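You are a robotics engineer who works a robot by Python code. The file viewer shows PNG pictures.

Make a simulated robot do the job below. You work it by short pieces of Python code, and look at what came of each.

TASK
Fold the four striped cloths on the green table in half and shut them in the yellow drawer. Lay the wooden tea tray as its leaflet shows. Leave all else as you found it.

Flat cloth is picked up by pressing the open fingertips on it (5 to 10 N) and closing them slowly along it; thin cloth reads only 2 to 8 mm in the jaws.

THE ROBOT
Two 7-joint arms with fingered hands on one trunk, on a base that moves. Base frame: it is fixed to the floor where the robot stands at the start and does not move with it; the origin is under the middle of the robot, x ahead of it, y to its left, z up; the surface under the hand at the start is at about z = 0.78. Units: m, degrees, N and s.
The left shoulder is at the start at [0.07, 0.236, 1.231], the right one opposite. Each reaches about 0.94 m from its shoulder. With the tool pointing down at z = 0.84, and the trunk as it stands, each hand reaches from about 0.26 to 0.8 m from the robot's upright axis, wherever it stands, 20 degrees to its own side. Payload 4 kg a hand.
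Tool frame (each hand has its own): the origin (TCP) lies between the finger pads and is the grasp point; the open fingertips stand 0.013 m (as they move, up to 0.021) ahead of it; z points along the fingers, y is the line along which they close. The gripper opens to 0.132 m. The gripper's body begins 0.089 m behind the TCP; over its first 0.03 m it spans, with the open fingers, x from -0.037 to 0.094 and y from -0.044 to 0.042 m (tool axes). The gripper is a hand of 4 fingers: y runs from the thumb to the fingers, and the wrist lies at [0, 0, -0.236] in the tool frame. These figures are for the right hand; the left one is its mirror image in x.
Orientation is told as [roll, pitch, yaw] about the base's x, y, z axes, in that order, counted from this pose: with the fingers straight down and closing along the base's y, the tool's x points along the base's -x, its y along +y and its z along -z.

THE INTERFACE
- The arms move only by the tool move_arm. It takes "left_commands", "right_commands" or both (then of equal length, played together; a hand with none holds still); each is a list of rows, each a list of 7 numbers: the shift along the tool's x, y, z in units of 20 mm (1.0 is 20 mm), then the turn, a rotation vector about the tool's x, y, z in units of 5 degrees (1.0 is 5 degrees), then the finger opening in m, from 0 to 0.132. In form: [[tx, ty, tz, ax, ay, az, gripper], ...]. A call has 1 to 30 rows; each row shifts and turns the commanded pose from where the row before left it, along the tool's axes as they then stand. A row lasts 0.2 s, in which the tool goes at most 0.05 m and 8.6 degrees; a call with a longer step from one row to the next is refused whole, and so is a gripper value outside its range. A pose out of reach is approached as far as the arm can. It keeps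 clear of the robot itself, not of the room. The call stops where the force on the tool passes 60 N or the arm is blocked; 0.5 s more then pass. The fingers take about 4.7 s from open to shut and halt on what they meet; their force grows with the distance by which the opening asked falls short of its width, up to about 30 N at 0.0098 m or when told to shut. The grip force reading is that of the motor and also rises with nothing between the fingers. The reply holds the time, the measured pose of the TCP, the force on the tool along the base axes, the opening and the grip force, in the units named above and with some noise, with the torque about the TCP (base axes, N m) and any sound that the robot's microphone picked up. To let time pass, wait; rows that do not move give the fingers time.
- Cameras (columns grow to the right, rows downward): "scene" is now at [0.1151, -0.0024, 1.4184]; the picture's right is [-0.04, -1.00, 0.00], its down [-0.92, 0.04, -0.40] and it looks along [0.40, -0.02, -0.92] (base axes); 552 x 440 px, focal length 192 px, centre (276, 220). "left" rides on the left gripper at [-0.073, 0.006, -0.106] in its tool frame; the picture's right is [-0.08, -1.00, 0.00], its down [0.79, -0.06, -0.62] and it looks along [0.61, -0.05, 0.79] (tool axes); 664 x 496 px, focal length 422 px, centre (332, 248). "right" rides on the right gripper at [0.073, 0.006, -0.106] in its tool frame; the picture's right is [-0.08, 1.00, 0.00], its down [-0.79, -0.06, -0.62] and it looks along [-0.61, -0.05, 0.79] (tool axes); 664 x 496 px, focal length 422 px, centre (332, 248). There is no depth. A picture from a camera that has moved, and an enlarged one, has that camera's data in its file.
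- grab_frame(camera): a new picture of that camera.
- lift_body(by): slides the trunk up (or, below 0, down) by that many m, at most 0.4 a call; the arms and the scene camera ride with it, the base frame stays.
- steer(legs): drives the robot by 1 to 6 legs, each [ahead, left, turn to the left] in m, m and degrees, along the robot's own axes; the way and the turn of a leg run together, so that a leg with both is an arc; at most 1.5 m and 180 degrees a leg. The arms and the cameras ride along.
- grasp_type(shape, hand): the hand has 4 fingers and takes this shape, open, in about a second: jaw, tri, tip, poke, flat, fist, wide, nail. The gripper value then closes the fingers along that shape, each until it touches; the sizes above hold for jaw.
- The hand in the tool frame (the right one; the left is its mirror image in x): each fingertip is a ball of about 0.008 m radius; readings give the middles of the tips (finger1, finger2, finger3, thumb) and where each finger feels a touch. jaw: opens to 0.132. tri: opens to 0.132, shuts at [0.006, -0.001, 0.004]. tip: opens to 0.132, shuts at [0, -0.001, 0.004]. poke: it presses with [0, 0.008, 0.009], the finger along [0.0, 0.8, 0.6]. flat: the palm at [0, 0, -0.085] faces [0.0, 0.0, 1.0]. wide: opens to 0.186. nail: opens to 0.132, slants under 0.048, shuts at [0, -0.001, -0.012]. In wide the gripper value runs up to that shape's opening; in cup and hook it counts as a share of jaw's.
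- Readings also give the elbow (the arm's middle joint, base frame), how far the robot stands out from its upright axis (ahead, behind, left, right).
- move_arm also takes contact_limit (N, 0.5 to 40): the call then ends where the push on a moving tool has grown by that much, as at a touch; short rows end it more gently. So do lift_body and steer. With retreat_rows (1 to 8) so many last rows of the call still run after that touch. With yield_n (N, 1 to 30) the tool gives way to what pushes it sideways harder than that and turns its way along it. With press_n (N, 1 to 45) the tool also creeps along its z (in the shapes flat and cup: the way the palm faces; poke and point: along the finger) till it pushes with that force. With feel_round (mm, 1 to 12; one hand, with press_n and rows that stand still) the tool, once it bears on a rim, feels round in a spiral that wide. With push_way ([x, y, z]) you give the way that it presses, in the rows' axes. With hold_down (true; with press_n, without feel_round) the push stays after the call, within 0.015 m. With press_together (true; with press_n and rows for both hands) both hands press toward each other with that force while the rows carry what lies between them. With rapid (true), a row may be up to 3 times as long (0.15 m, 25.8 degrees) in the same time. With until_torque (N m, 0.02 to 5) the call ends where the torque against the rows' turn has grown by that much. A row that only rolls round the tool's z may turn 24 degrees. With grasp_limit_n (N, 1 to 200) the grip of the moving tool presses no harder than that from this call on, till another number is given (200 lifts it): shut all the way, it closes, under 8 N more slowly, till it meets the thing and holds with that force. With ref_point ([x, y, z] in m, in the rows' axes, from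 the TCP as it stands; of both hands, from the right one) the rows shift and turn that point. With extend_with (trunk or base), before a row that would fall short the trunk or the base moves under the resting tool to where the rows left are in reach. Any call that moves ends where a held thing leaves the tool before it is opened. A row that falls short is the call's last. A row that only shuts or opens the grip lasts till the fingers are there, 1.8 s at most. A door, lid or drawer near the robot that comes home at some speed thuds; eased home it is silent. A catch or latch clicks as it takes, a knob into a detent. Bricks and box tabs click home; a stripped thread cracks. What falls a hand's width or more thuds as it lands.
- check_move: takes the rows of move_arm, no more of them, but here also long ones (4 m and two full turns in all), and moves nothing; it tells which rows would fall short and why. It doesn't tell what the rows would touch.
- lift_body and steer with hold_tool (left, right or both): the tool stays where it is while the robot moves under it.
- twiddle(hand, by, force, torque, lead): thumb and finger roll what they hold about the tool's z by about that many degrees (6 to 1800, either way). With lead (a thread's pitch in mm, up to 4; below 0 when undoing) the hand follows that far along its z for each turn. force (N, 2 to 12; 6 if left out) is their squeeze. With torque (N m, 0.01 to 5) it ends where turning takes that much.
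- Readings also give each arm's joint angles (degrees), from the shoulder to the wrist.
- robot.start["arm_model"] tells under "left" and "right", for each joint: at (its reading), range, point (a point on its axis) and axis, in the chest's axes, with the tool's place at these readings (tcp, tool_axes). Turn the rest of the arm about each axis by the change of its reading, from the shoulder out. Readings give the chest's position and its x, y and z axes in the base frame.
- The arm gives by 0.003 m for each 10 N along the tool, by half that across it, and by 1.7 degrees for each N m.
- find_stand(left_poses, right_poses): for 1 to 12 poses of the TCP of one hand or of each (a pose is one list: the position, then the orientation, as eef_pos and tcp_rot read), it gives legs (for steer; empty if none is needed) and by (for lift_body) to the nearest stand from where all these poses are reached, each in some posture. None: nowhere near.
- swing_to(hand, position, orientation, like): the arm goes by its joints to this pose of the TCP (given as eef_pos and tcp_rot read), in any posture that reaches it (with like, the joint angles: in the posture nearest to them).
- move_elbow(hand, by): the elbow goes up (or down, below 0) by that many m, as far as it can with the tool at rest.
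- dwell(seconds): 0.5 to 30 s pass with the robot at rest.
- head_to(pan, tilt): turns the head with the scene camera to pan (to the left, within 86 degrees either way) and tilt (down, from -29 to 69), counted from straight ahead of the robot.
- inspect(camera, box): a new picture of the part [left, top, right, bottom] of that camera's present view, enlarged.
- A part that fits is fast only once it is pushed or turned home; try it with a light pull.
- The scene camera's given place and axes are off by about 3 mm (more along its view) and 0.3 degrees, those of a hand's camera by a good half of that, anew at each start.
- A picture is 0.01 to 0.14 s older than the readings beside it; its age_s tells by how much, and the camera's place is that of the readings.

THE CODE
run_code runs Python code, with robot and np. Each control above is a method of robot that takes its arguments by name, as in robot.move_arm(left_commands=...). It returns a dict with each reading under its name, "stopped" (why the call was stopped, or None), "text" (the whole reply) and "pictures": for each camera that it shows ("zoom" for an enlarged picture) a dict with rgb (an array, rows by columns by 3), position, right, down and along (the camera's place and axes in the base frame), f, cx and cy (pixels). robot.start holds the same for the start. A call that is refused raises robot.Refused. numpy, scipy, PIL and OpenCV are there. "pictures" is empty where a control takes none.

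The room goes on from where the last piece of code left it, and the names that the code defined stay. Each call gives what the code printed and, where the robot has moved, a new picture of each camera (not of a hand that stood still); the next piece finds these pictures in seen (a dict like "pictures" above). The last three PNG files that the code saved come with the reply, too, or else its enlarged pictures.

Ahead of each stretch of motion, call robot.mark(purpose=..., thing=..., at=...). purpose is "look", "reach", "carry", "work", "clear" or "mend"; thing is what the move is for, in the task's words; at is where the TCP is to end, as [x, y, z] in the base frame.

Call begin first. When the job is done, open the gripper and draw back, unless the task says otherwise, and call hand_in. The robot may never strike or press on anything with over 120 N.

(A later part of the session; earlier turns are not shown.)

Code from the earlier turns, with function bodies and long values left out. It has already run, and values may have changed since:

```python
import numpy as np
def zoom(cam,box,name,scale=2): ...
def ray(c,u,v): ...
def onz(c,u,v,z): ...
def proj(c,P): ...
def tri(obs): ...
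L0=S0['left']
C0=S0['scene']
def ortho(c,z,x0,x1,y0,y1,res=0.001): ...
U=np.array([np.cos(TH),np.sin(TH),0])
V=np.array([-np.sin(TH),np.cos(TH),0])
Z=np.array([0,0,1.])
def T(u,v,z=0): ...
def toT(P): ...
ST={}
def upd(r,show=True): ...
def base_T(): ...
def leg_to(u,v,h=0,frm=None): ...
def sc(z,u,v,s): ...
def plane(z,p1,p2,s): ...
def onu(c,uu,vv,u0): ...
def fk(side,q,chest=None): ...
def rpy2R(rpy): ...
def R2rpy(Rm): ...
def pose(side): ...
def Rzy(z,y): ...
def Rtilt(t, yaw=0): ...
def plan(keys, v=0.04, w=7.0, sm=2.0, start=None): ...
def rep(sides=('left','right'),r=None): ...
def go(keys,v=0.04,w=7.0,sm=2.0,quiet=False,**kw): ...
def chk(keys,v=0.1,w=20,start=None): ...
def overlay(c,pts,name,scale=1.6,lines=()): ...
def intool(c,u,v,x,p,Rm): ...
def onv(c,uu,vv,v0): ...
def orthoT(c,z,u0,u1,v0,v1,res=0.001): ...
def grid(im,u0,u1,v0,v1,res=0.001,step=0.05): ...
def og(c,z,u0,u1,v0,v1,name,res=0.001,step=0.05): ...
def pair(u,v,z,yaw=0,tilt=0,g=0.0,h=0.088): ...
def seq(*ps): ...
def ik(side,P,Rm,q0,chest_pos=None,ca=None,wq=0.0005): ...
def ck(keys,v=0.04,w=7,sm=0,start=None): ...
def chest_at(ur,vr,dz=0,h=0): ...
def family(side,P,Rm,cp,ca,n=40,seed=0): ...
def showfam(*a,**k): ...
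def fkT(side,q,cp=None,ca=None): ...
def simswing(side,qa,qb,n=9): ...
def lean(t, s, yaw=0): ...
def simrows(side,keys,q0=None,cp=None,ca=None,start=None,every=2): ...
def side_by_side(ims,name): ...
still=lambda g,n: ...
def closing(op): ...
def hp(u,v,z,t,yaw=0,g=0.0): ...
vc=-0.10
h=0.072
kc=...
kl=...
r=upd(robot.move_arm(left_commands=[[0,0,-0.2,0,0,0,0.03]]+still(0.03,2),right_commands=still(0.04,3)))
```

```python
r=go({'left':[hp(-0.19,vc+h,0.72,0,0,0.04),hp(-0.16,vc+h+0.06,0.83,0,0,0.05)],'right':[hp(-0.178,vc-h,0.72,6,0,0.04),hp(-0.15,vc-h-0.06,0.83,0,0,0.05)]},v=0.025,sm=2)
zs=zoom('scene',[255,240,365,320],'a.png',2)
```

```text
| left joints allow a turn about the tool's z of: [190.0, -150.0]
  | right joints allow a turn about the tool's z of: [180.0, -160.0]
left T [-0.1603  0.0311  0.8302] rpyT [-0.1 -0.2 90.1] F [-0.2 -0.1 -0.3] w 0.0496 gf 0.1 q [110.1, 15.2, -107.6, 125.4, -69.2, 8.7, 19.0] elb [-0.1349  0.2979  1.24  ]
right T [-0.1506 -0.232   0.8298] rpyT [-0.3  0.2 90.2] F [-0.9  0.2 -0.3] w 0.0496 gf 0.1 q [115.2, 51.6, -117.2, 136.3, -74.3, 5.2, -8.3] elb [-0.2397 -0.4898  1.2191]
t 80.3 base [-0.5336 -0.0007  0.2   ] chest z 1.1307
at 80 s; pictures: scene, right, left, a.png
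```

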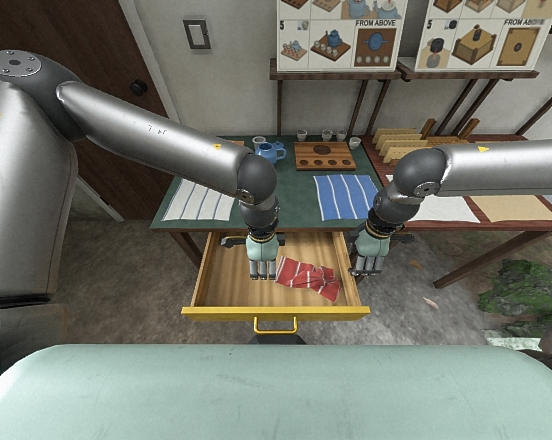

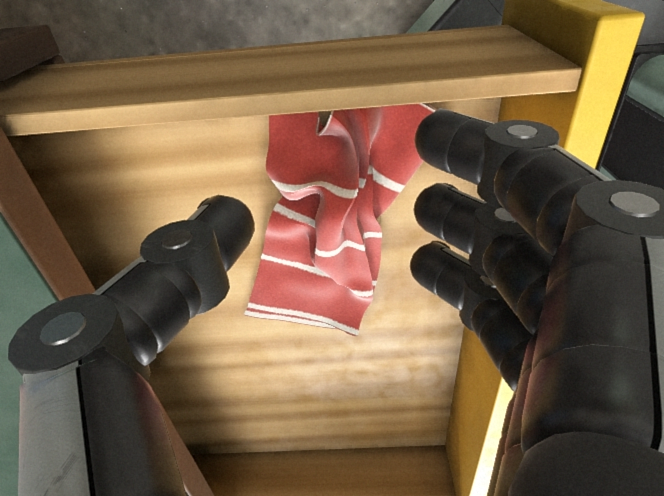

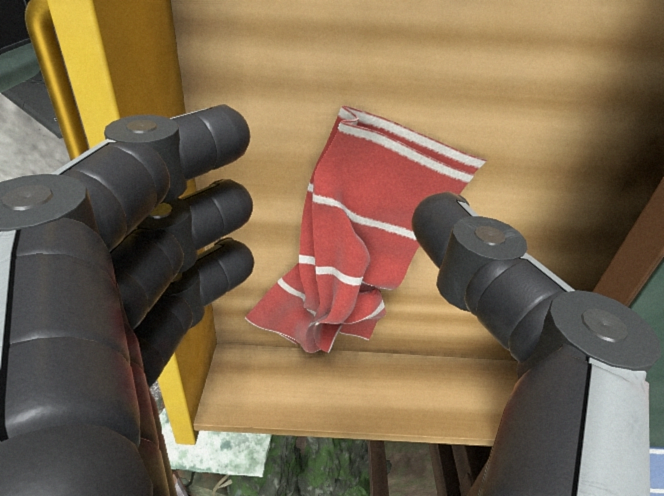

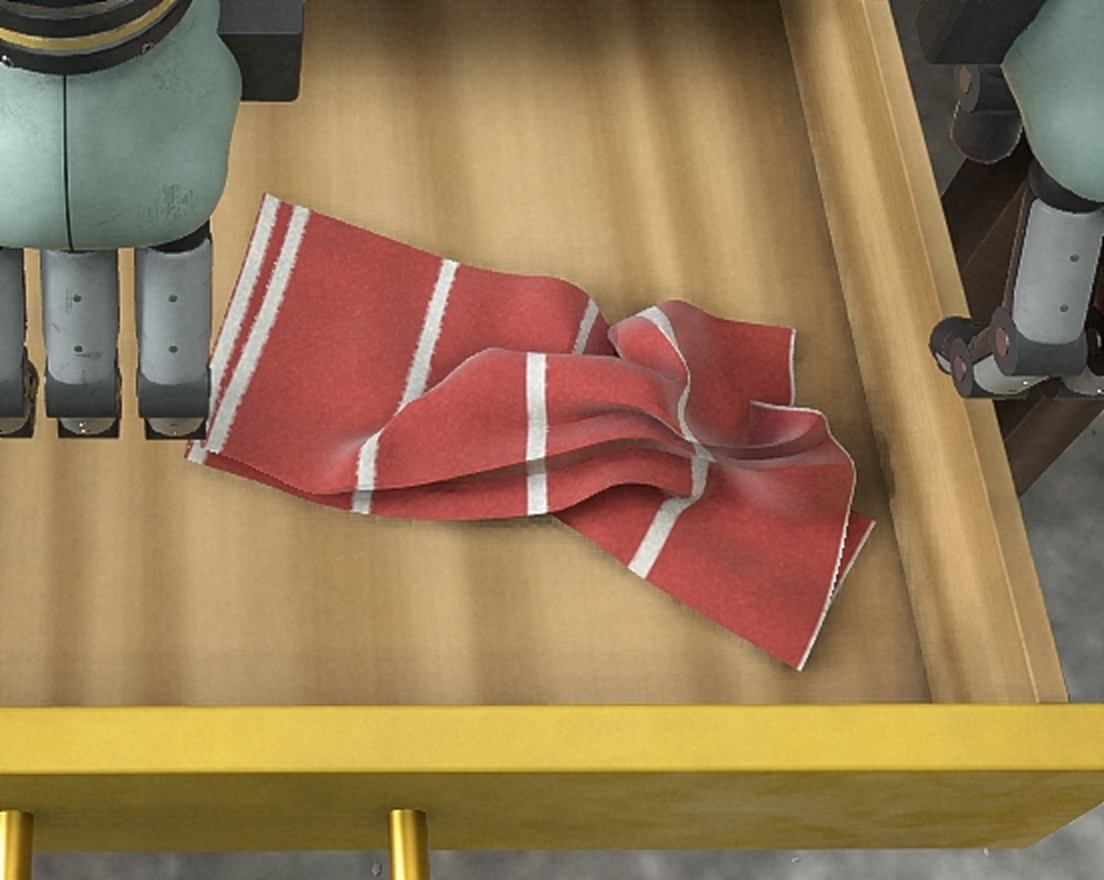

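```python
OP=0.052
robot.mark(purpose='reach',thing='white striped cloth',at=list(T(0.1535,0.201,0.797)))
r=upd(robot.steer(legs=[leg_to(-0.523,0.20)]));rep(r=r)
k=seq(pair(0.03,0.24,0.865,0,0,OP,0.10),pair(0.135,0.285,0.85,0,-1,OP),pair(0.1535,0.289,0.804,0,-1,OP))
ck(k)
r=go(k,v=[0.04,0.035,0.02],sm=2)
if not r['stopped']:
    r=upd(robot.move_arm(left_commands=still(OP,6),right_commands=still(OP,6),press_n=8));rep(r=r)
    for s in('left','right'): print(s,'torque about v',np.array(ST[s+'_torque'])@V,ST[s+'_fingertips'])
```

```text
left T [-0.1478  0.2307  0.83  ] rpyT [ 0.   0.1 89.9] F [-0.5  0.  -0.2] w 0.0496 gf 0.1 q [110.0, 15.5, -107.6, 125.4, -69.1, 8.7, 18.7] elb [-0.1226  0.4976  1.2391]
right T [-0.1398 -0.0326  0.8301] rpyT [-0.3  0.3 89.9] F [-0.4  0.5 -0.2] w 0.0496 gf 0.0 q [115.2, 51.5, -117.2, 136.3, -74.3, 5.1, -8.3] elb [-0.2302 -0.2913  1.2191]
t 82.3 base [-0.521   0.2008  0.    ] chest z 1.1307
11 ['every row is in reach']
  | left joints allow a turn about the tool's z of: [140.0, -220.0]
  | right joints allow a turn about the tool's z of: [220.0, -150.0]
left T [0.1539 0.3759 0.8043] rpyT [ 0.8  0.  89.9] F [-0.9  0.3 -0.1] w 0.0512 gf 0.1 q [103.8, 12.7, -127.3, 58.7, -67.1, 29.3, -42.5] elb [-0.1083  0.4862  1.1951]
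right T [0.1539 0.2005 0.8039] rpyT [ 0.9  0.1 89.8] F [-0.6  0.3 -0.5] w 0.0512 gf 0.1 q [98.6, -16.1, -136.5, 33.1, -66.8, 45.2, -35.0] elb [-0.1219  0.0802  1.1578]
t 86.5 base [-0.521   0.2008  0.    ] chest z 1.1306
  | left_touch: [-, -, -, [-0.0006, -0.0391, 0.0149]]
  | left joints allow a turn about the tool's z of: [140.0, -220.0]
  | right joints allow a turn about the tool's z of: [210.0, -150.0]
left T [0.1533 0.3764 0.7964] rpyT [ 0.6  0.  89.9] F [-1.3 -0.   9.7] w 0.0518 gf 0.1 q [102.8, 12.5, -127.5, 58.0, -66.4, 28.8, -42.5] elb [-0.1075  0.4849  1.189 ]
right T [0.1533 0.2005 0.7965] rpyT [ 0.5  0.1 89.8] F [-1.   0.6  8. ] w 0.0515 gf 0.1 q [97.7, -16.2, -136.8, 32.7, -66.0, 44.6, -34.6] elb [-0.122   0.0804  1.1519]
t 88.2 base [-0.521   0.2008  0.    ] chest z 1.1309
left torque about v -0.19814893329962777 [[-0.0231, 0.0343, 0.0045], [0.0, 0.0341, 0.0049], [0.0233, 0.0336, 0.0053], [0.0002, -0.0351, 0.0032]]
right torque about v -0.303619104135129 [[0.0232, 0.0336, 0.0054], [-0.0002, 0.0338, 0.0048], [-0.0234, 0.0331, 0.0055], [0.0006, -0.0344, 0.0037]]
at 88 s; pictures: scene, right, left
```

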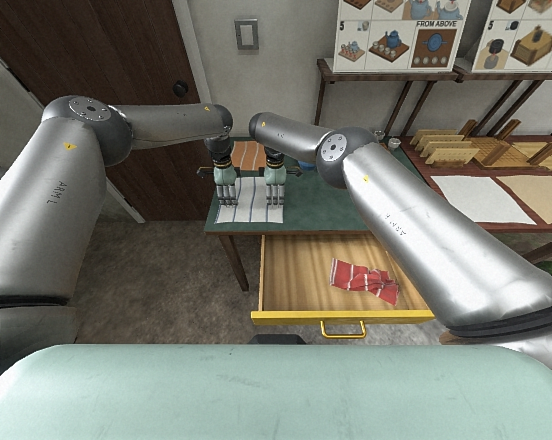

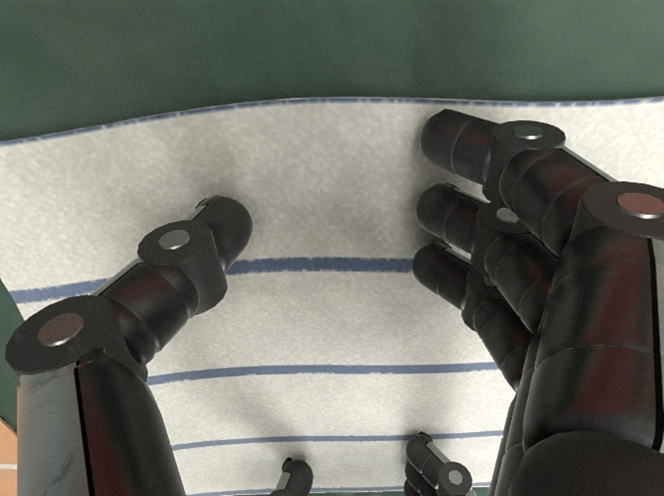

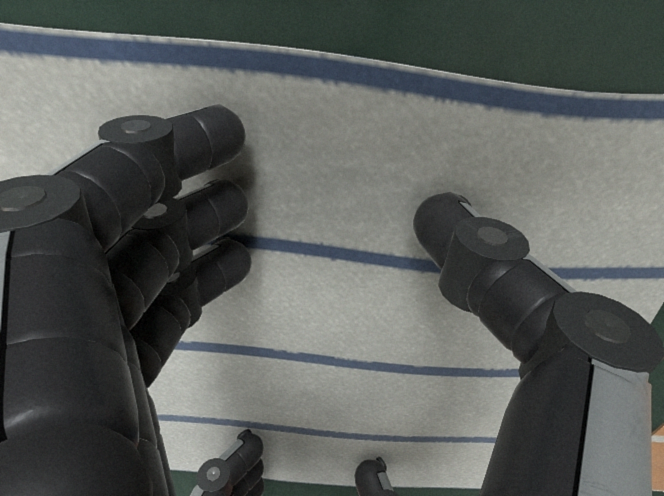

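```python
robot.mark(purpose='work',thing='white striped cloth',at=list(pose('right')[0]))
def closing2(op,d0=0.0,dend=-0.8):
    gs=list(np.arange(op-0.004,0.013,-0.004));n=len(gs)
    rows=[[0,0,0,d0/5,0,0,float(op)]] if d0 else []
    rows+=[[0,0,0,(dend/5/(n-n//2) if i>=n//2 else 0),0,0,float(g)] for i,g in enumerate(gs)]
    return rows+still(0.0,3)
r=upd(robot.move_arm(left_commands=closing2(OP,0.4),right_commands=closing2(OP,0.6),press_n=8,grasp_limit_n=12));rep(r=r)
print(ST['left_fingertips'],ST['right_fingertips'])
zs=zoom('scene',[190,150,310,240],'a.png',2)
```

```text
| left joints allow a turn about the tool's z of: [140.0, -230.0]
  | right joints allow a turn about the tool's z of: [210.0, -150.0]
left T [0.1519 0.3761 0.795 ] rpyT [ 1.3 -0.1 90.2] F [-3.5 -0.3  7.9] w 0.013 gf 12.1 q [102.4, 11.7, -127.9, 56.6, -66.9, 30.0, -43.0] elb [-0.1068  0.4804  1.186 ]
right T [0.1504 0.2012 0.7946] rpyT [ 1.5 -0.1 90.2] F [-6.1  0.   9.7] w 0.0149 gf 11.3 q [97.2, -16.9, -138.5, 31.5, -65.6, 46.9, -35.0] elb [-0.123   0.0837  1.1481]
t 91.7 base [-0.521   0.2008  0.    ] chest z 1.1308
[[-0.0232, 0.0139, 0.0044], [-0.0001, 0.0161, 0.0037], [0.0233, 0.0113, 0.003], [-0.0012, -0.0052, 0.0]] [[0.0238, 0.014, 0.0024], [-0.0008, 0.0177, 0.0036], [-0.0231, 0.0116, 0.0034], [0.0002, -0.0065, -0.0003]]
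at 92 s; pictures: scene, right, left, a.png
```

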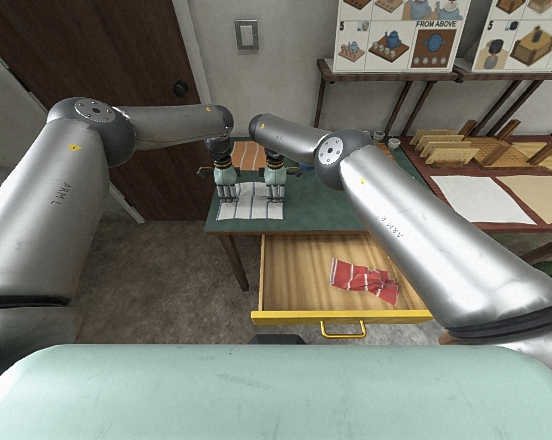

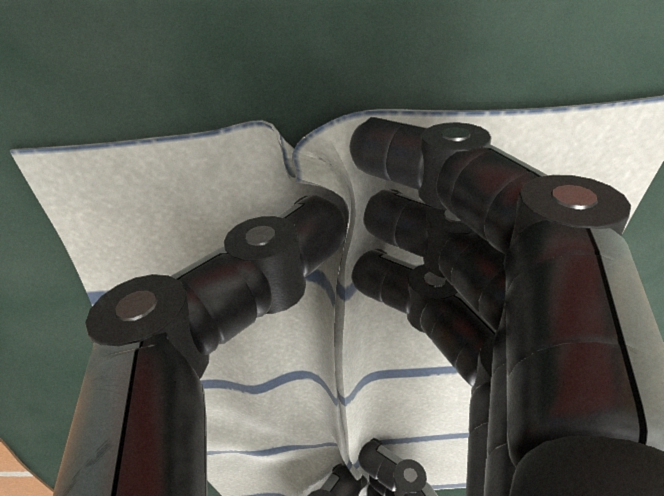

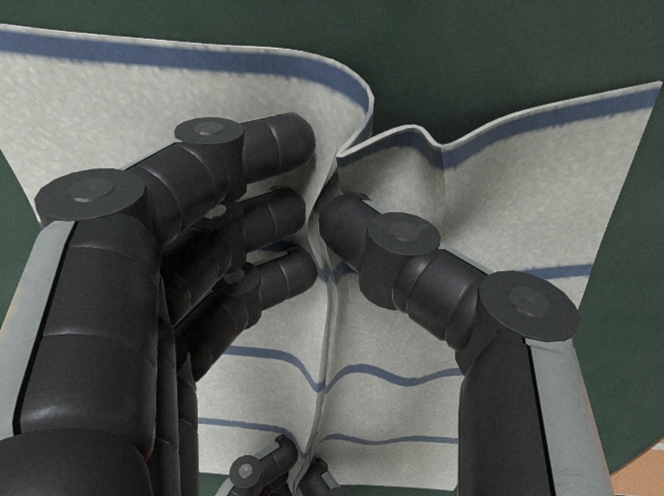

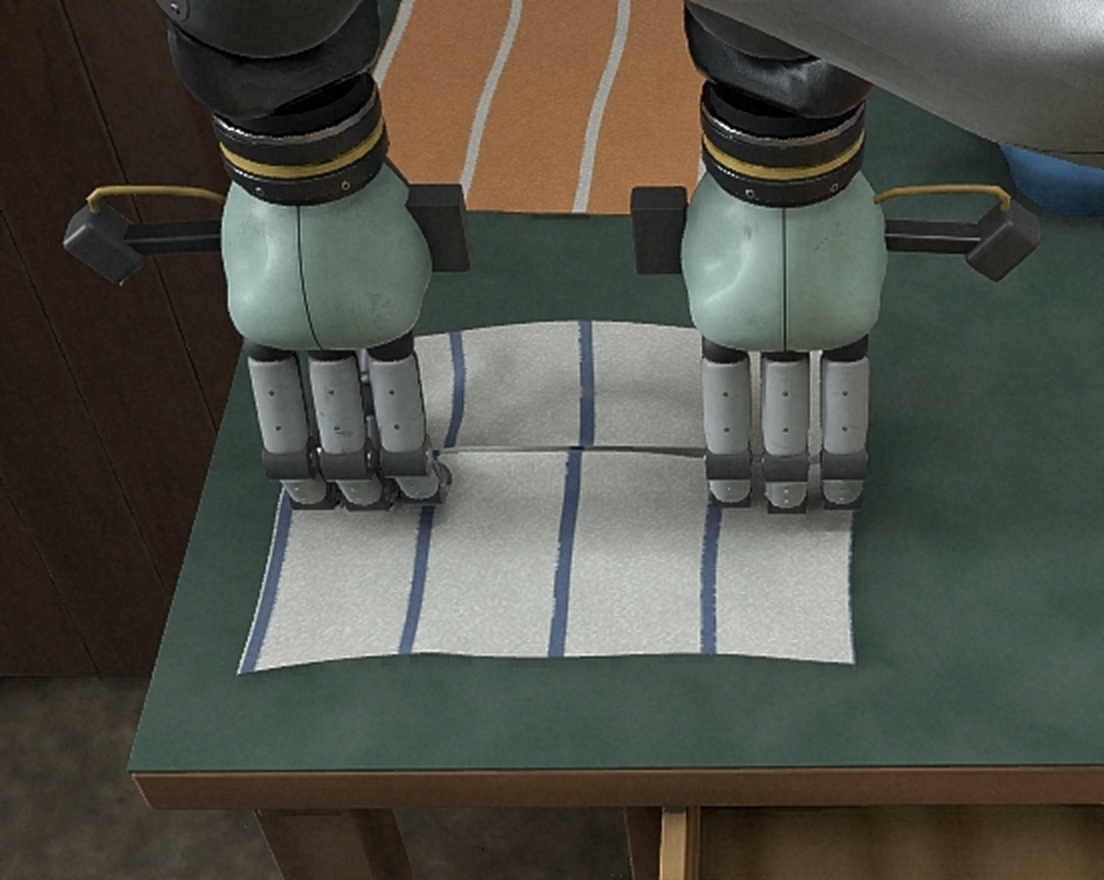

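```python
r=upd(robot.move_arm(left_commands=still(0.0,4),right_commands=still(0.0,4),press_n=3,grasp_limit_n=15));rep(r=r)
print(ST['left_fingertips'],ST['right_fingertips'])
```

```text
| left joints allow a turn about the tool's z of: [140.0, -230.0]
  | right joints allow a turn about the tool's z of: [210.0, -150.0]
left T [0.1531 0.3757 0.7958] rpyT [ 1.3  0.1 90. ] F [-2.4 -1.2  3.2] w 0.0059 gf 14.9 q [102.6, 12.0, -127.7, 57.1, -66.9, 29.8, -42.9] elb [-0.1064  0.4813  1.1878]
right T [0.1524 0.2011 0.7951] rpyT [ 1.3  0.  90.2] F [-1.5  1.6  1.6] w 0.009 gf 14.5 q [97.5, -16.7, -137.9, 32.0, -65.8, 46.2, -35.1] elb [-0.1225  0.0826  1.1499]
t 93.0 base [-0.5209  0.2008  0.    ] chest z 1.1305
[[-0.0228, 0.007, 0.0034], [-0.0004, 0.0166, 0.005], [0.0228, 0.0071, 0.0035], [-0.0006, -0.0032, -0.0003]] [[0.0223, 0.0065, 0.0032], [-0.0002, 0.0153, 0.0043], [-0.0235, 0.0078, 0.0023], [0.0003, -0.004, -0.0004]]
at 93 s; pictures: scene, right, left
```

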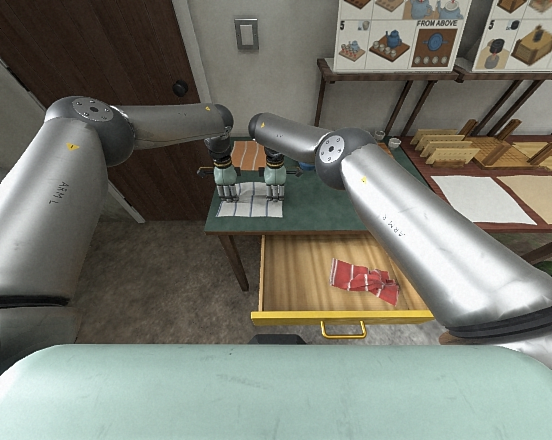

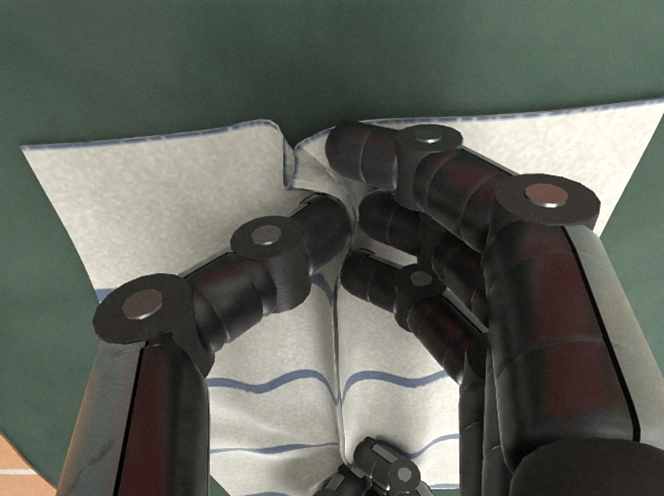

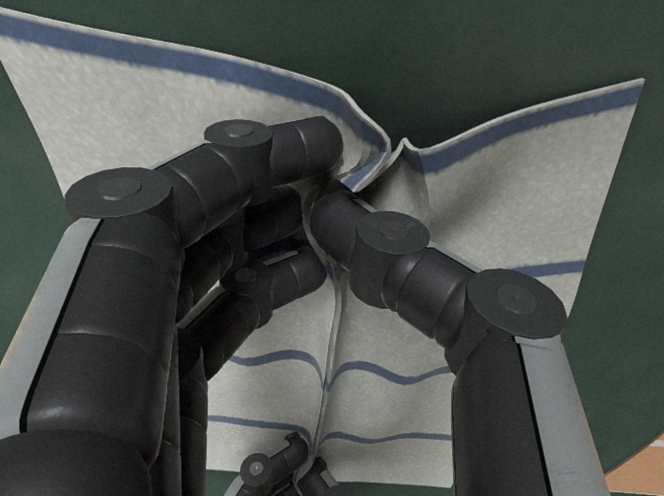

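```python
r=go(seq(pair(0.153,0.2885,0.825,0,0,0.0,0.0855),pair(0.145,0.2885,0.90,0,0,0.0,0.0855),pair(0.125,0.2885,0.935,0,0,0.0,0.0855)),v=[0.008,0.018,0.02],sm=2)
print(ST['left_fingertips'],ST['right_fingertips'])
zs=zoom('scene',[190,130,310,230],'a.png',2)
```

```text
| left joints allow a turn about the tool's z of: [140.0, -210.0]
  | right joints allow a turn about the tool's z of: [210.0, -160.0]
left T [0.1256 0.3747 0.9331] rpyT [ 0.1 -0.1 89.9] F [-0.5 -1.9  0. ] w 0.0006 gf 15.0 q [119.4, 16.0, -126.7, 70.2, -73.7, 35.5, -39.7] elb [-0.1411  0.5052  1.2819]
right T [0.1242 0.2031 0.9339] rpyT [-0.1  0.1 90. ] F [-0.4  1.8 -0.3] w 0.0015 gf 15.1 q [115.7, -9.3, -126.7, 50.9, -74.1, 44.7, -32.0] elb [-0.1359  0.0437  1.261 ]
t 95.9 base [-0.521   0.2008  0.    ] chest z 1.1303
[[-0.0236, 0.0023, 0.0017], [0.0004, 0.0146, 0.0063], [0.0226, 0.005, 0.0046], [-0.0002, -0.0024, 0.0004]] [[0.0235, 0.0024, 0.0015], [0.0011, 0.0164, 0.0059], [-0.0223, 0.0061, 0.0038], [-0.0004, -0.0032, 0.0012]]
at 96 s; pictures: scene, right, left, a.png
```

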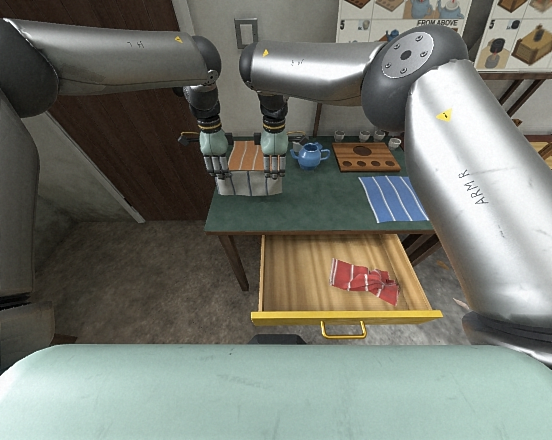

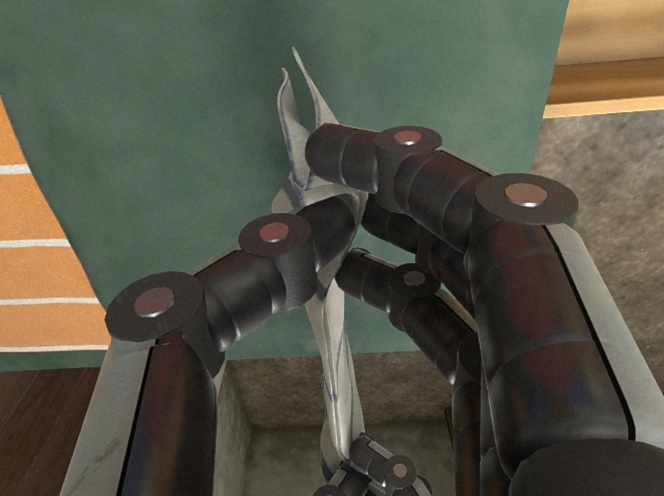

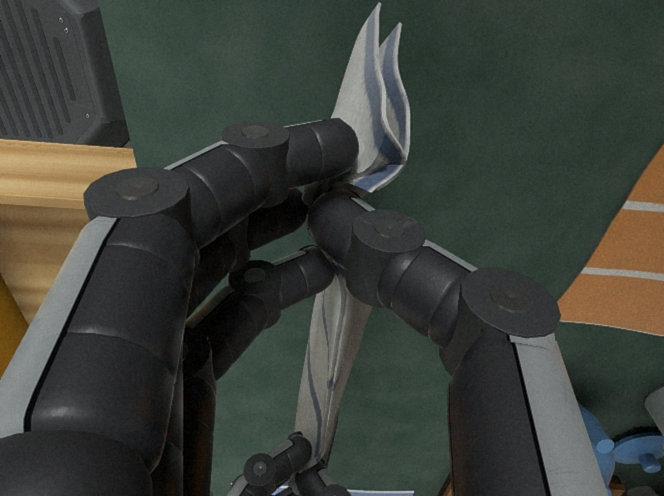

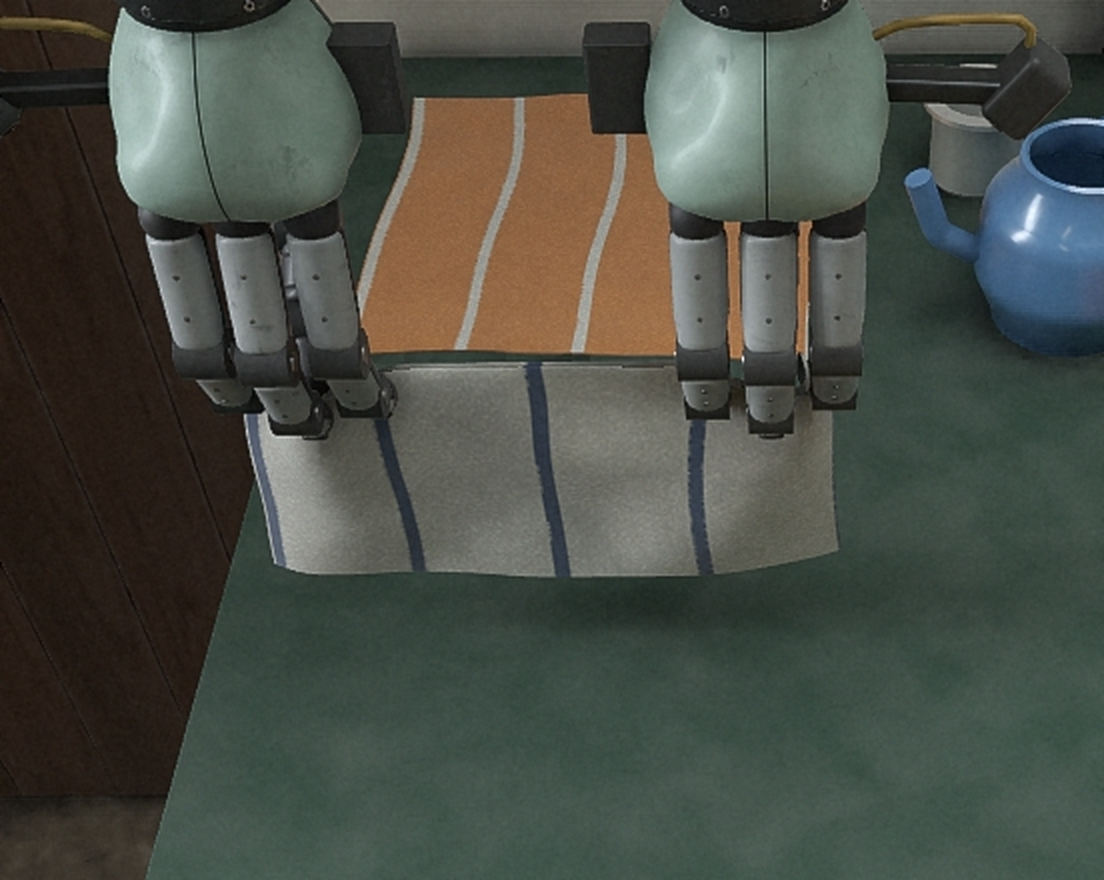

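```python
def laypath(vc,h=0.085,du=0.0,dz=0.0,uend=-0.15):
    return [pair(-0.032+du,vc,0.90,0,12,0.0,h),pair(-0.034+du,vc,0.80+dz,0,25,0.0,h),pair(-0.038+du,vc,0.772+dz,0,28,0.0,h),
            pair(-0.073+du,vc,0.725+dz,0,28,0.0,h),pair(-0.12+du,vc,0.693+dz,0,22,0.0,h),pair(uend+du,vc,0.688+dz,0,16,0.0,h)]
vc=0.103
k=seq(pair(0.04,0.17,0.93,0,5,0.0,0.085),*laypath(vc))
ck(k,0.03,6)
robot.mark(purpose='carry',thing='white striped cloth',at=list(k['right'][-1][0]))
r=go(k,v=[0.03,0.025,0.02,0.016,0.016,0.016,0.014],w=4.5,sm=2)
```

```text
18 ['every row is in reach']
  | left joints allow a turn about the tool's z of: [170.0, -140.0]
  | right joints allow a turn about the tool's z of: [170.0, -170.0]
left T [-0.1505  0.1856  0.6874] rpyT [-16.3  -0.1  89.8] F [-0.2 -2.7  0. ] w 0.0006 gf 15.2 q [95.7, -5.2, -123.8, 118.0, -65.2, -24.4, 31.1] elb [-0.1041  0.3764  1.1491]
right T [-0.1518  0.0169  0.687 ] rpyT [-16.2  -0.3  90.1] F [-0.6  3.4 -1.1] w 0.0015 gf 14.6 q [89.5, 38.9, -124.7, 135.1, -63.8, -40.7, 0.3] elb [-0.1641 -0.2348  1.112 ]
t 102.8 base [-0.521   0.2008  0.    ] chest z 1.1322
at 103 s; pictures: scene, right, left
```

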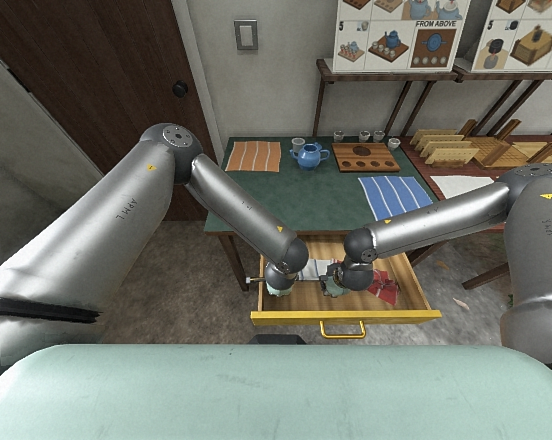

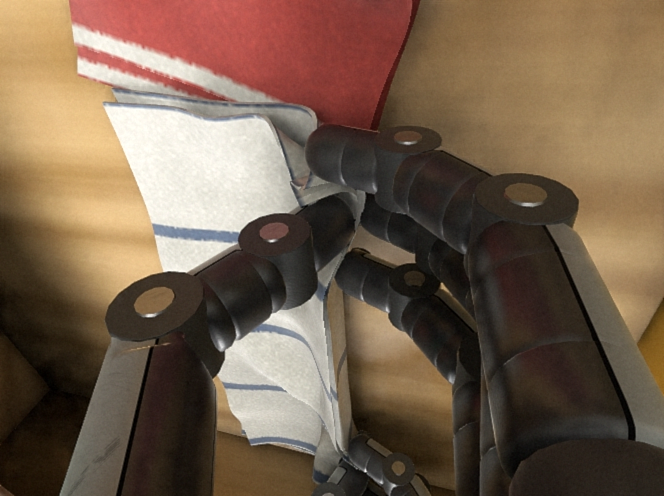

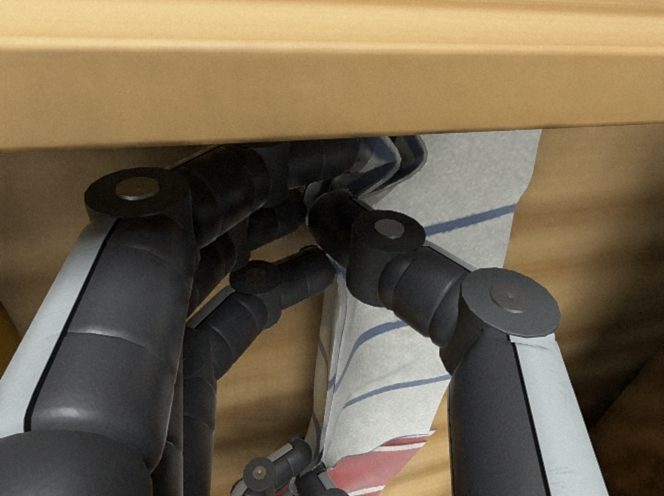

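```python
robot.mark(purpose='clear',thing='white striped cloth',at=list(T(-0.178,vc-0.085,0.70)))
r=go(seq(pair(-0.163,vc,0.686,0,13,0.026,0.085),pair(-0.18,vc,0.688,0,5,0.026,0.085)),v=0.0045,w=3,sm=1)
```

```text
| left joints allow a turn about the tool's z of: [200.0, -150.0]
  | right joints allow a turn about the tool's z of: [170.0, -170.0]
left T [-0.1797  0.1905  0.6877] rpyT [-4.6 -0.1 90.3] F [-0.4 -0.1  0. ] w 0.0254 gf 0.1 q [94.9, 0.3, -120.8, 117.8, -62.2, -13.7, 24.7] elb [-0.0999  0.4084  1.1449]
right T [-0.1785  0.0205  0.6886] rpyT [-4.6  0.3 89.7] F [-0.2  0.3 -0.3] w 0.0257 gf 0.0 q [91.7, 38.0, -123.0, 133.4, -65.1, -25.1, 0.4] elb [-0.1608 -0.2305  1.1221]
t 105.4 base [-0.521   0.2008  0.    ] chest z 1.1306
at 105 s; pictures: scene, right, left
```

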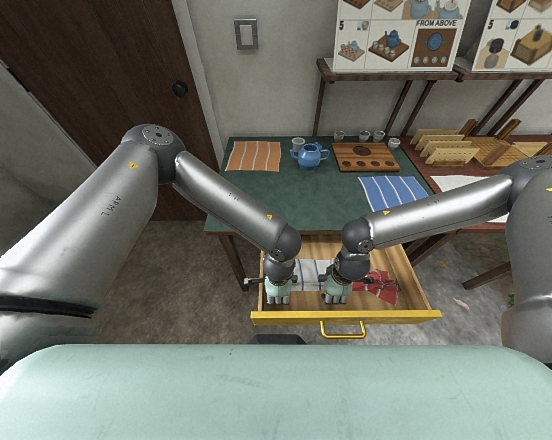

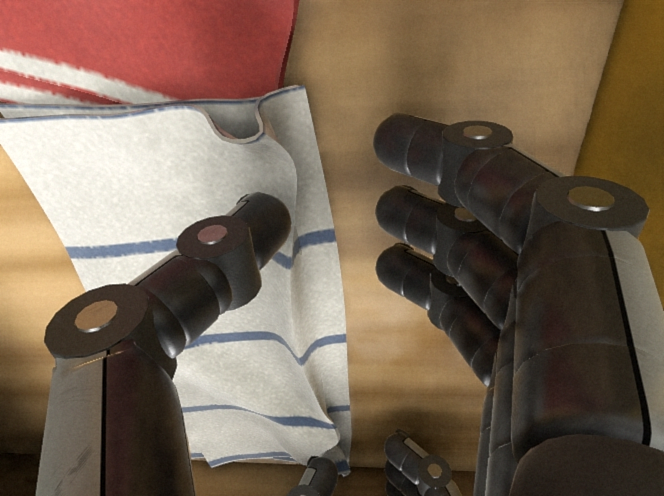

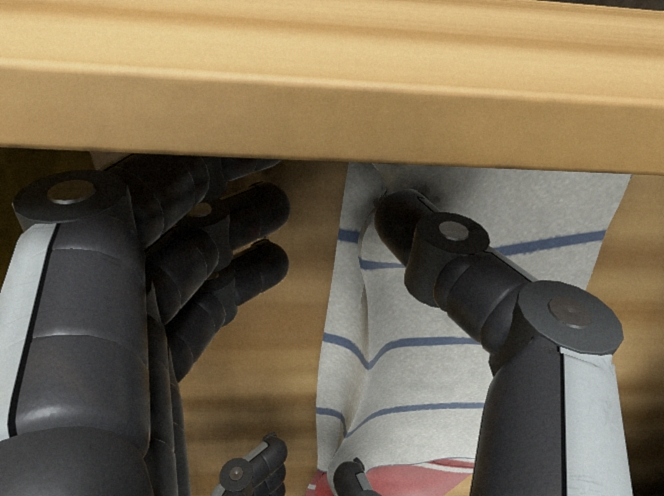

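```python
r=go(seq(pair(-0.178,vc,0.75,0,0,OP,0.086),pair(-0.10,0.15,0.85,0,0,OP,0.088),pair(0.03,0.20,0.875,0,0,OP,0.088)),v=[0.025,0.035,0.04],sm=2)
zs=zoom('scene',[250,225,450,330],'a.png',2)
print('spout tip',toT(tri([(L0,383.5,193),(C0,210.7,169.3)])[0]))
print('pot mouth',toT(tri([(L0,513,165.5),(C0,234.6,163.7)])[0]))
```

```text
| left joints allow a turn about the tool's z of: [170.0, -190.0]
  | right joints allow a turn about the tool's z of: [190.0, -170.0]
left T [0.0293 0.2878 0.876 ] rpyT [-0.2  0.  89.9] F [-0.5 -0.2 -0.2] w 0.0508 gf 0.0 q [116.1, 18.3, -117.5, 95.3, -68.9, 22.5, -14.5] elb [-0.1367  0.5165  1.2671]
right T [0.03   0.1116 0.8757] rpyT [-0.2 -0.2 89.8] F [-0.6  0.2 -0.4] w 0.0515 gf 0.1 q [113.4, 18.7, -113.6, 93.8, -72.6, 20.6, -16.3] elb [-0.1348 -0.1213  1.2542]
t 108.9 base [-0.521   0.2008  0.    ] chest z 1.1306
spout tip [0.3703 0.1295 0.874 ]
pot mouth [0.3706 0.0435 0.8701]
at 109 s; pictures: scene, right, left, a.png
```

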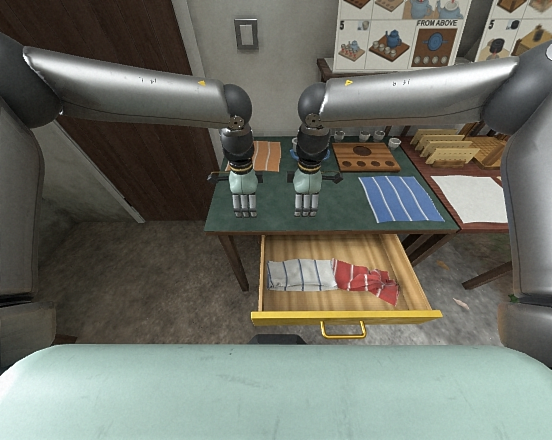

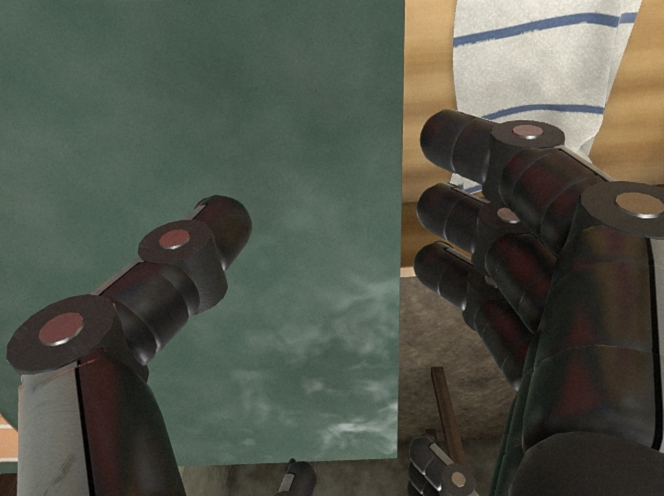

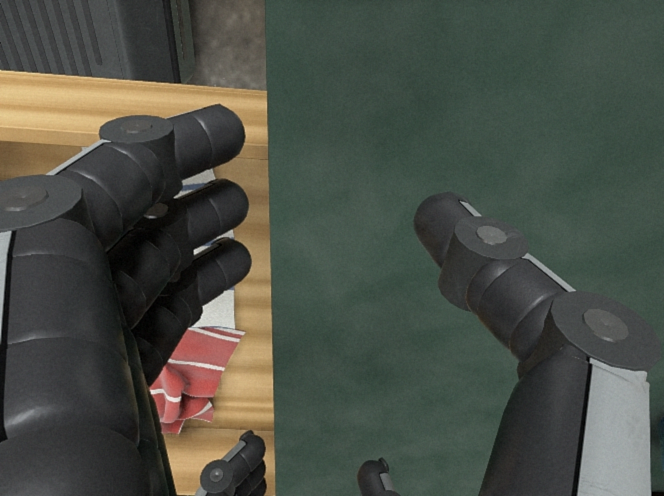

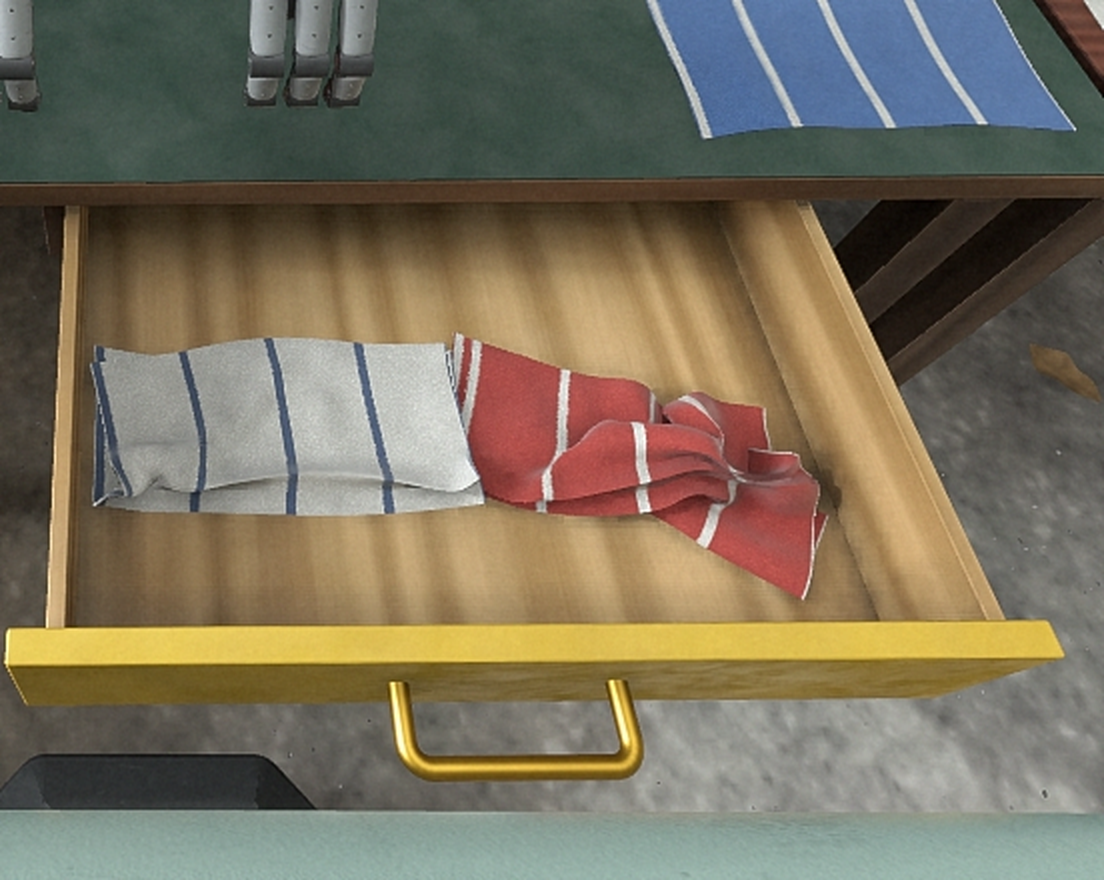

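```python
zs=robot.inspect(camera='scene',box=[260,240,410,320])['pictures']['zoom'];ZD=zs
og(zs,0.660,-0.27,0.05,-0.26,0.26,'a.png',0.0005,0.02)
zo=robot.inspect(camera='scene',box=[215,130,345,190])['pictures']['zoom']
og(zo,0.781,0.28,0.65,0.0,0.47,'b.png',0.0005,0.02)
```

```text
at 109 s; pictures: a.png, b.png
```

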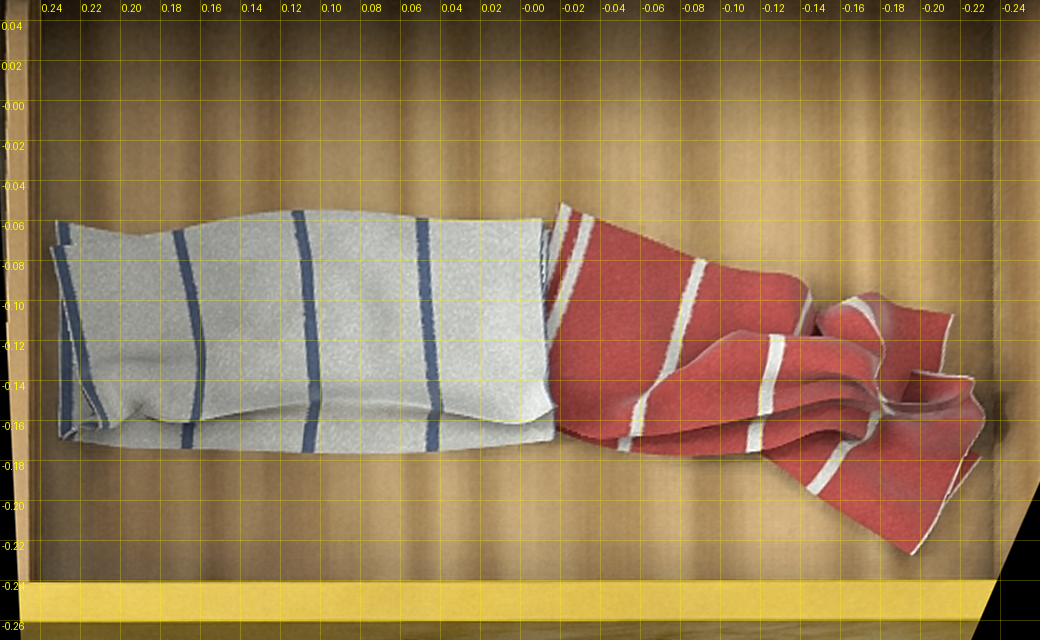

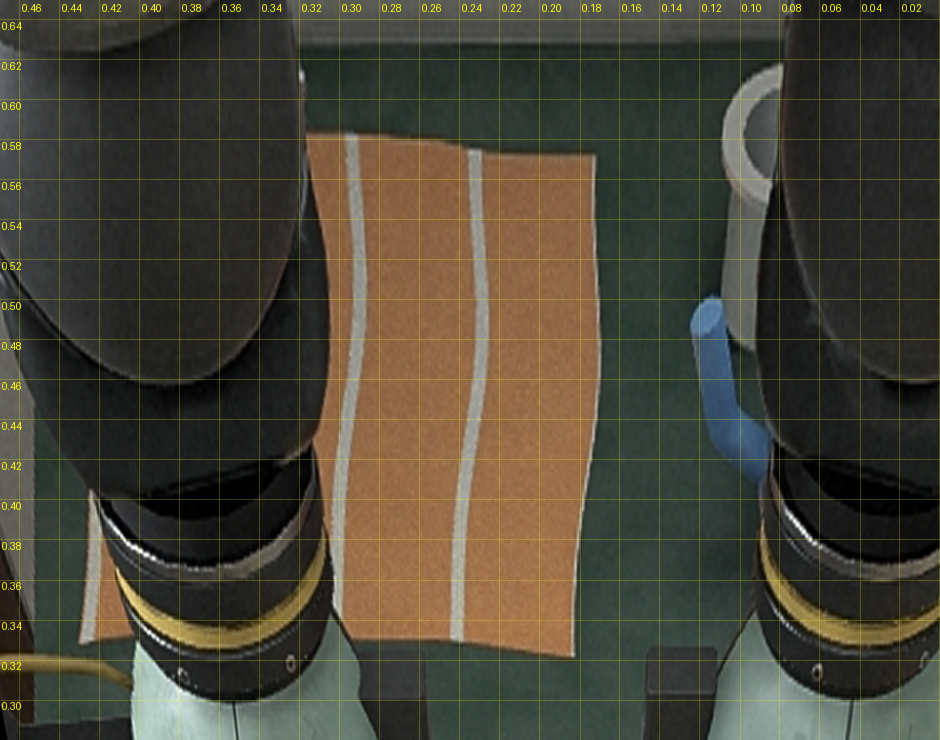

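```python
robot.mark(purpose='reach',thing='orange striped cloth',at=list(T(0.448,0.208,0.797)))
r=upd(robot.steer(legs=[leg_to(-0.276,0.298)]));rep(r=r)
def press_on(u,v,yaw,via=(),vs=(),h=0.088):
    k=seq(*via,pair(u-0.012,v,0.84,yaw,-0.4,OP,h),pair(u,v,0.804,yaw,-0.4,OP,h))
    cmd,_=plan(k,0.04,7,0);t=robot.check_move(**cmd)['text']
    if 'every row' not in t: print(t);return None
    r=go(k,v=list(vs)+[0.035,0.02],sm=2)
    if not r['stopped']:
        r=upd(robot.move_arm(left_commands=still(OP,6),right_commands=still(OP,6),press_n=8));rep(r=r)
        for s in('left','right'): print(s,'torque about v',np.array(ST[s+'_torque'])@V)
    return r
if not r['stopped']: r=press_on(0.4515,0.296,-2.3)
```

```text
left T [0.2763 0.3835 0.8755] rpyT [-0.1  0.  89.9] F [-0.2  0.1 -0.4] w 0.0508 gf 0.1 q [116.1, 18.2, -117.5, 95.2, -68.9, 22.6, -14.6] elb [0.1097 0.6124 1.267 ]
right T [0.277  0.2076 0.8751] rpyT [-0.1 -0.1 89.8] F [-0.5  0.6 -0.2] w 0.0515 gf 0.2 q [113.3, 18.7, -113.6, 93.7, -72.6, 20.7, -16.4] elb [ 0.1107 -0.025   1.253 ]
t 111.4 base [-0.2706  0.2953  0.    ] chest z 1.1308
left hand would fall short: row 5, 6 (row 5: joint 3 at its end (1 is at the shoulder); short by 0.004 m and 0.0 degrees; another posture of the arm reaches the last pose; with extend_with the robot looks for a place from which the rows are in reach)
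right hand would fall short: row 6 (row 6: joint 3 at its end (1 is at the shoulder); short by 0.024 m and 0.0 degrees; another posture of the arm reaches the last pose; with extend_with the robot looks for a place from which the rows are in reach)
left fingertips at the last pose, as now bent (base frame): [[0.524, 0.491, 0.8], [0.53, 0.469, 0.799], [0.536, 0.446, 0.799], [0.597, 0.486, 0.8]]
right fingertips at the last pose, as now bent (base frame): [[0.578, 0.275, 0.8], [0.573, 0.298, 0.8], [0.567, 0.32, 0.8], [0.64, 0.315, 0.8]]
at 111 s; pictures: scene, right, left
```

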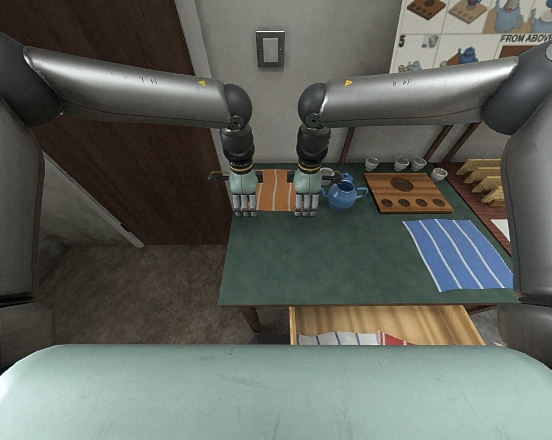

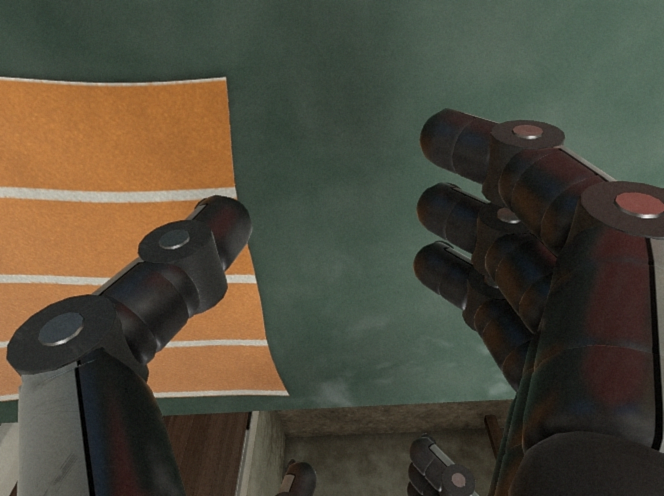

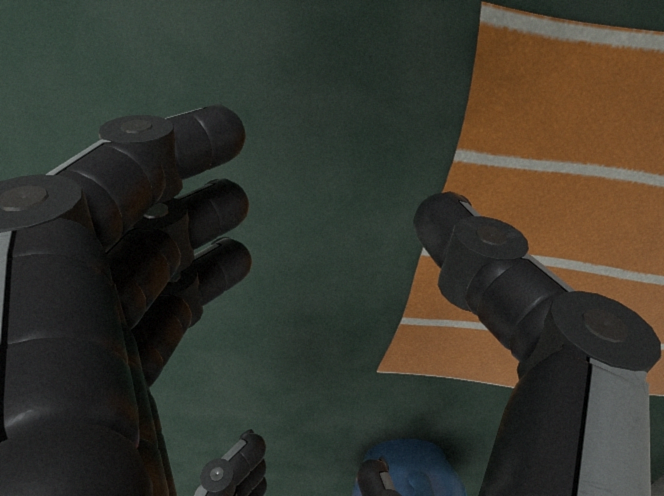

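```python
pp=pair(0.4515,0.296,0.795,-2.3,-0.4,OP)
for dz in(-0.10,-0.14,-0.18,-0.22):
    cp,ca=chest_at(-0.2706,0.2953,dz)
    for s in('left','right'):
        for zz in(0,0.14):
            P=pp[s][0]+Z*zz-U*zz*0.2
            q,e1,e2=ik(s,P,pp[s][1],np.array([105,0,-130,50,-68,38,-40.]),cp,ca);print(dz,s,zz,np.round(q),round(e1,4))
Lo=seen['left'];Ro=seen['right']
print(toT(onz(Lo,482,2,0.784)),toT(onz(Lo,377,372,0.784)),toT(onz(Ro,226,77,0.784)),toT(onz(Ro,289,395,0.784)))
```

```text
-0.1 left 0 [  94.  -11. -147.   25.  -59.   52.  -43.] 0.0045
-0.1 left 0.14 [ 111.  -10. -147.   34.  -70.   61.  -47.] 0.0001
-0.1 right 0 [  95.  -11. -147.   25.  -60.   53.  -38.] 0.0026
-0.1 right 0.14 [ 113.   -8. -143.   40.  -69.   57.  -40.] 0.0
-0.14 left 0 [  99.  -11. -147.   27.  -62.   55.  -44.] 0.0042
-0.14 left 0.14 [ 115.  -10. -147.   36.  -72.   63.  -49.] 0.0025
-0.14 right 0 [  99.  -11. -147.   27.  -63.   55.  -39.] 0.0024
-0.14 right 0.14 [ 115.  -10. -147.   36.  -73.   64.  -44.] 0.0008
-0.18 left 0 [ 103.  -11. -147.   29.  -64.   57.  -45.] 0.0048
-0.18 left 0.14 [ 119.  -10. -147.   37.  -73.   65.  -49.] 0.0055
-0.18 right 0 [ 103.  -11. -147.   29.  -65.   57.  -40.] 0.003
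-0.18 right 0.14 [ 120.  -10. -147.   38.  -73.   65.  -45.] 0.0039
-0.22 left 0 [ 107.  -10. -147.   31.  -66.   59.  -46.] 0.006
-0.22 left 0.14 [ 124.   -9. -147.   39.  -73.   67.  -49.] 0.0091
-0.22 right 0 [ 108.  -11. -147.   31.  -67.   59.  -41.] 0.0042
-0.22 right 0.14 [ 124.   -9. -147.   40.  -74.   67.  -45.] 0.0076
[0.3335 0.4346 0.784 ] [0.326  0.1827 0.784 ] [0.3235 0.1871 0.784 ] [0.3312 0.4386 0.784 ]
at 111 s; pictures: none, as the robot has not moved
```

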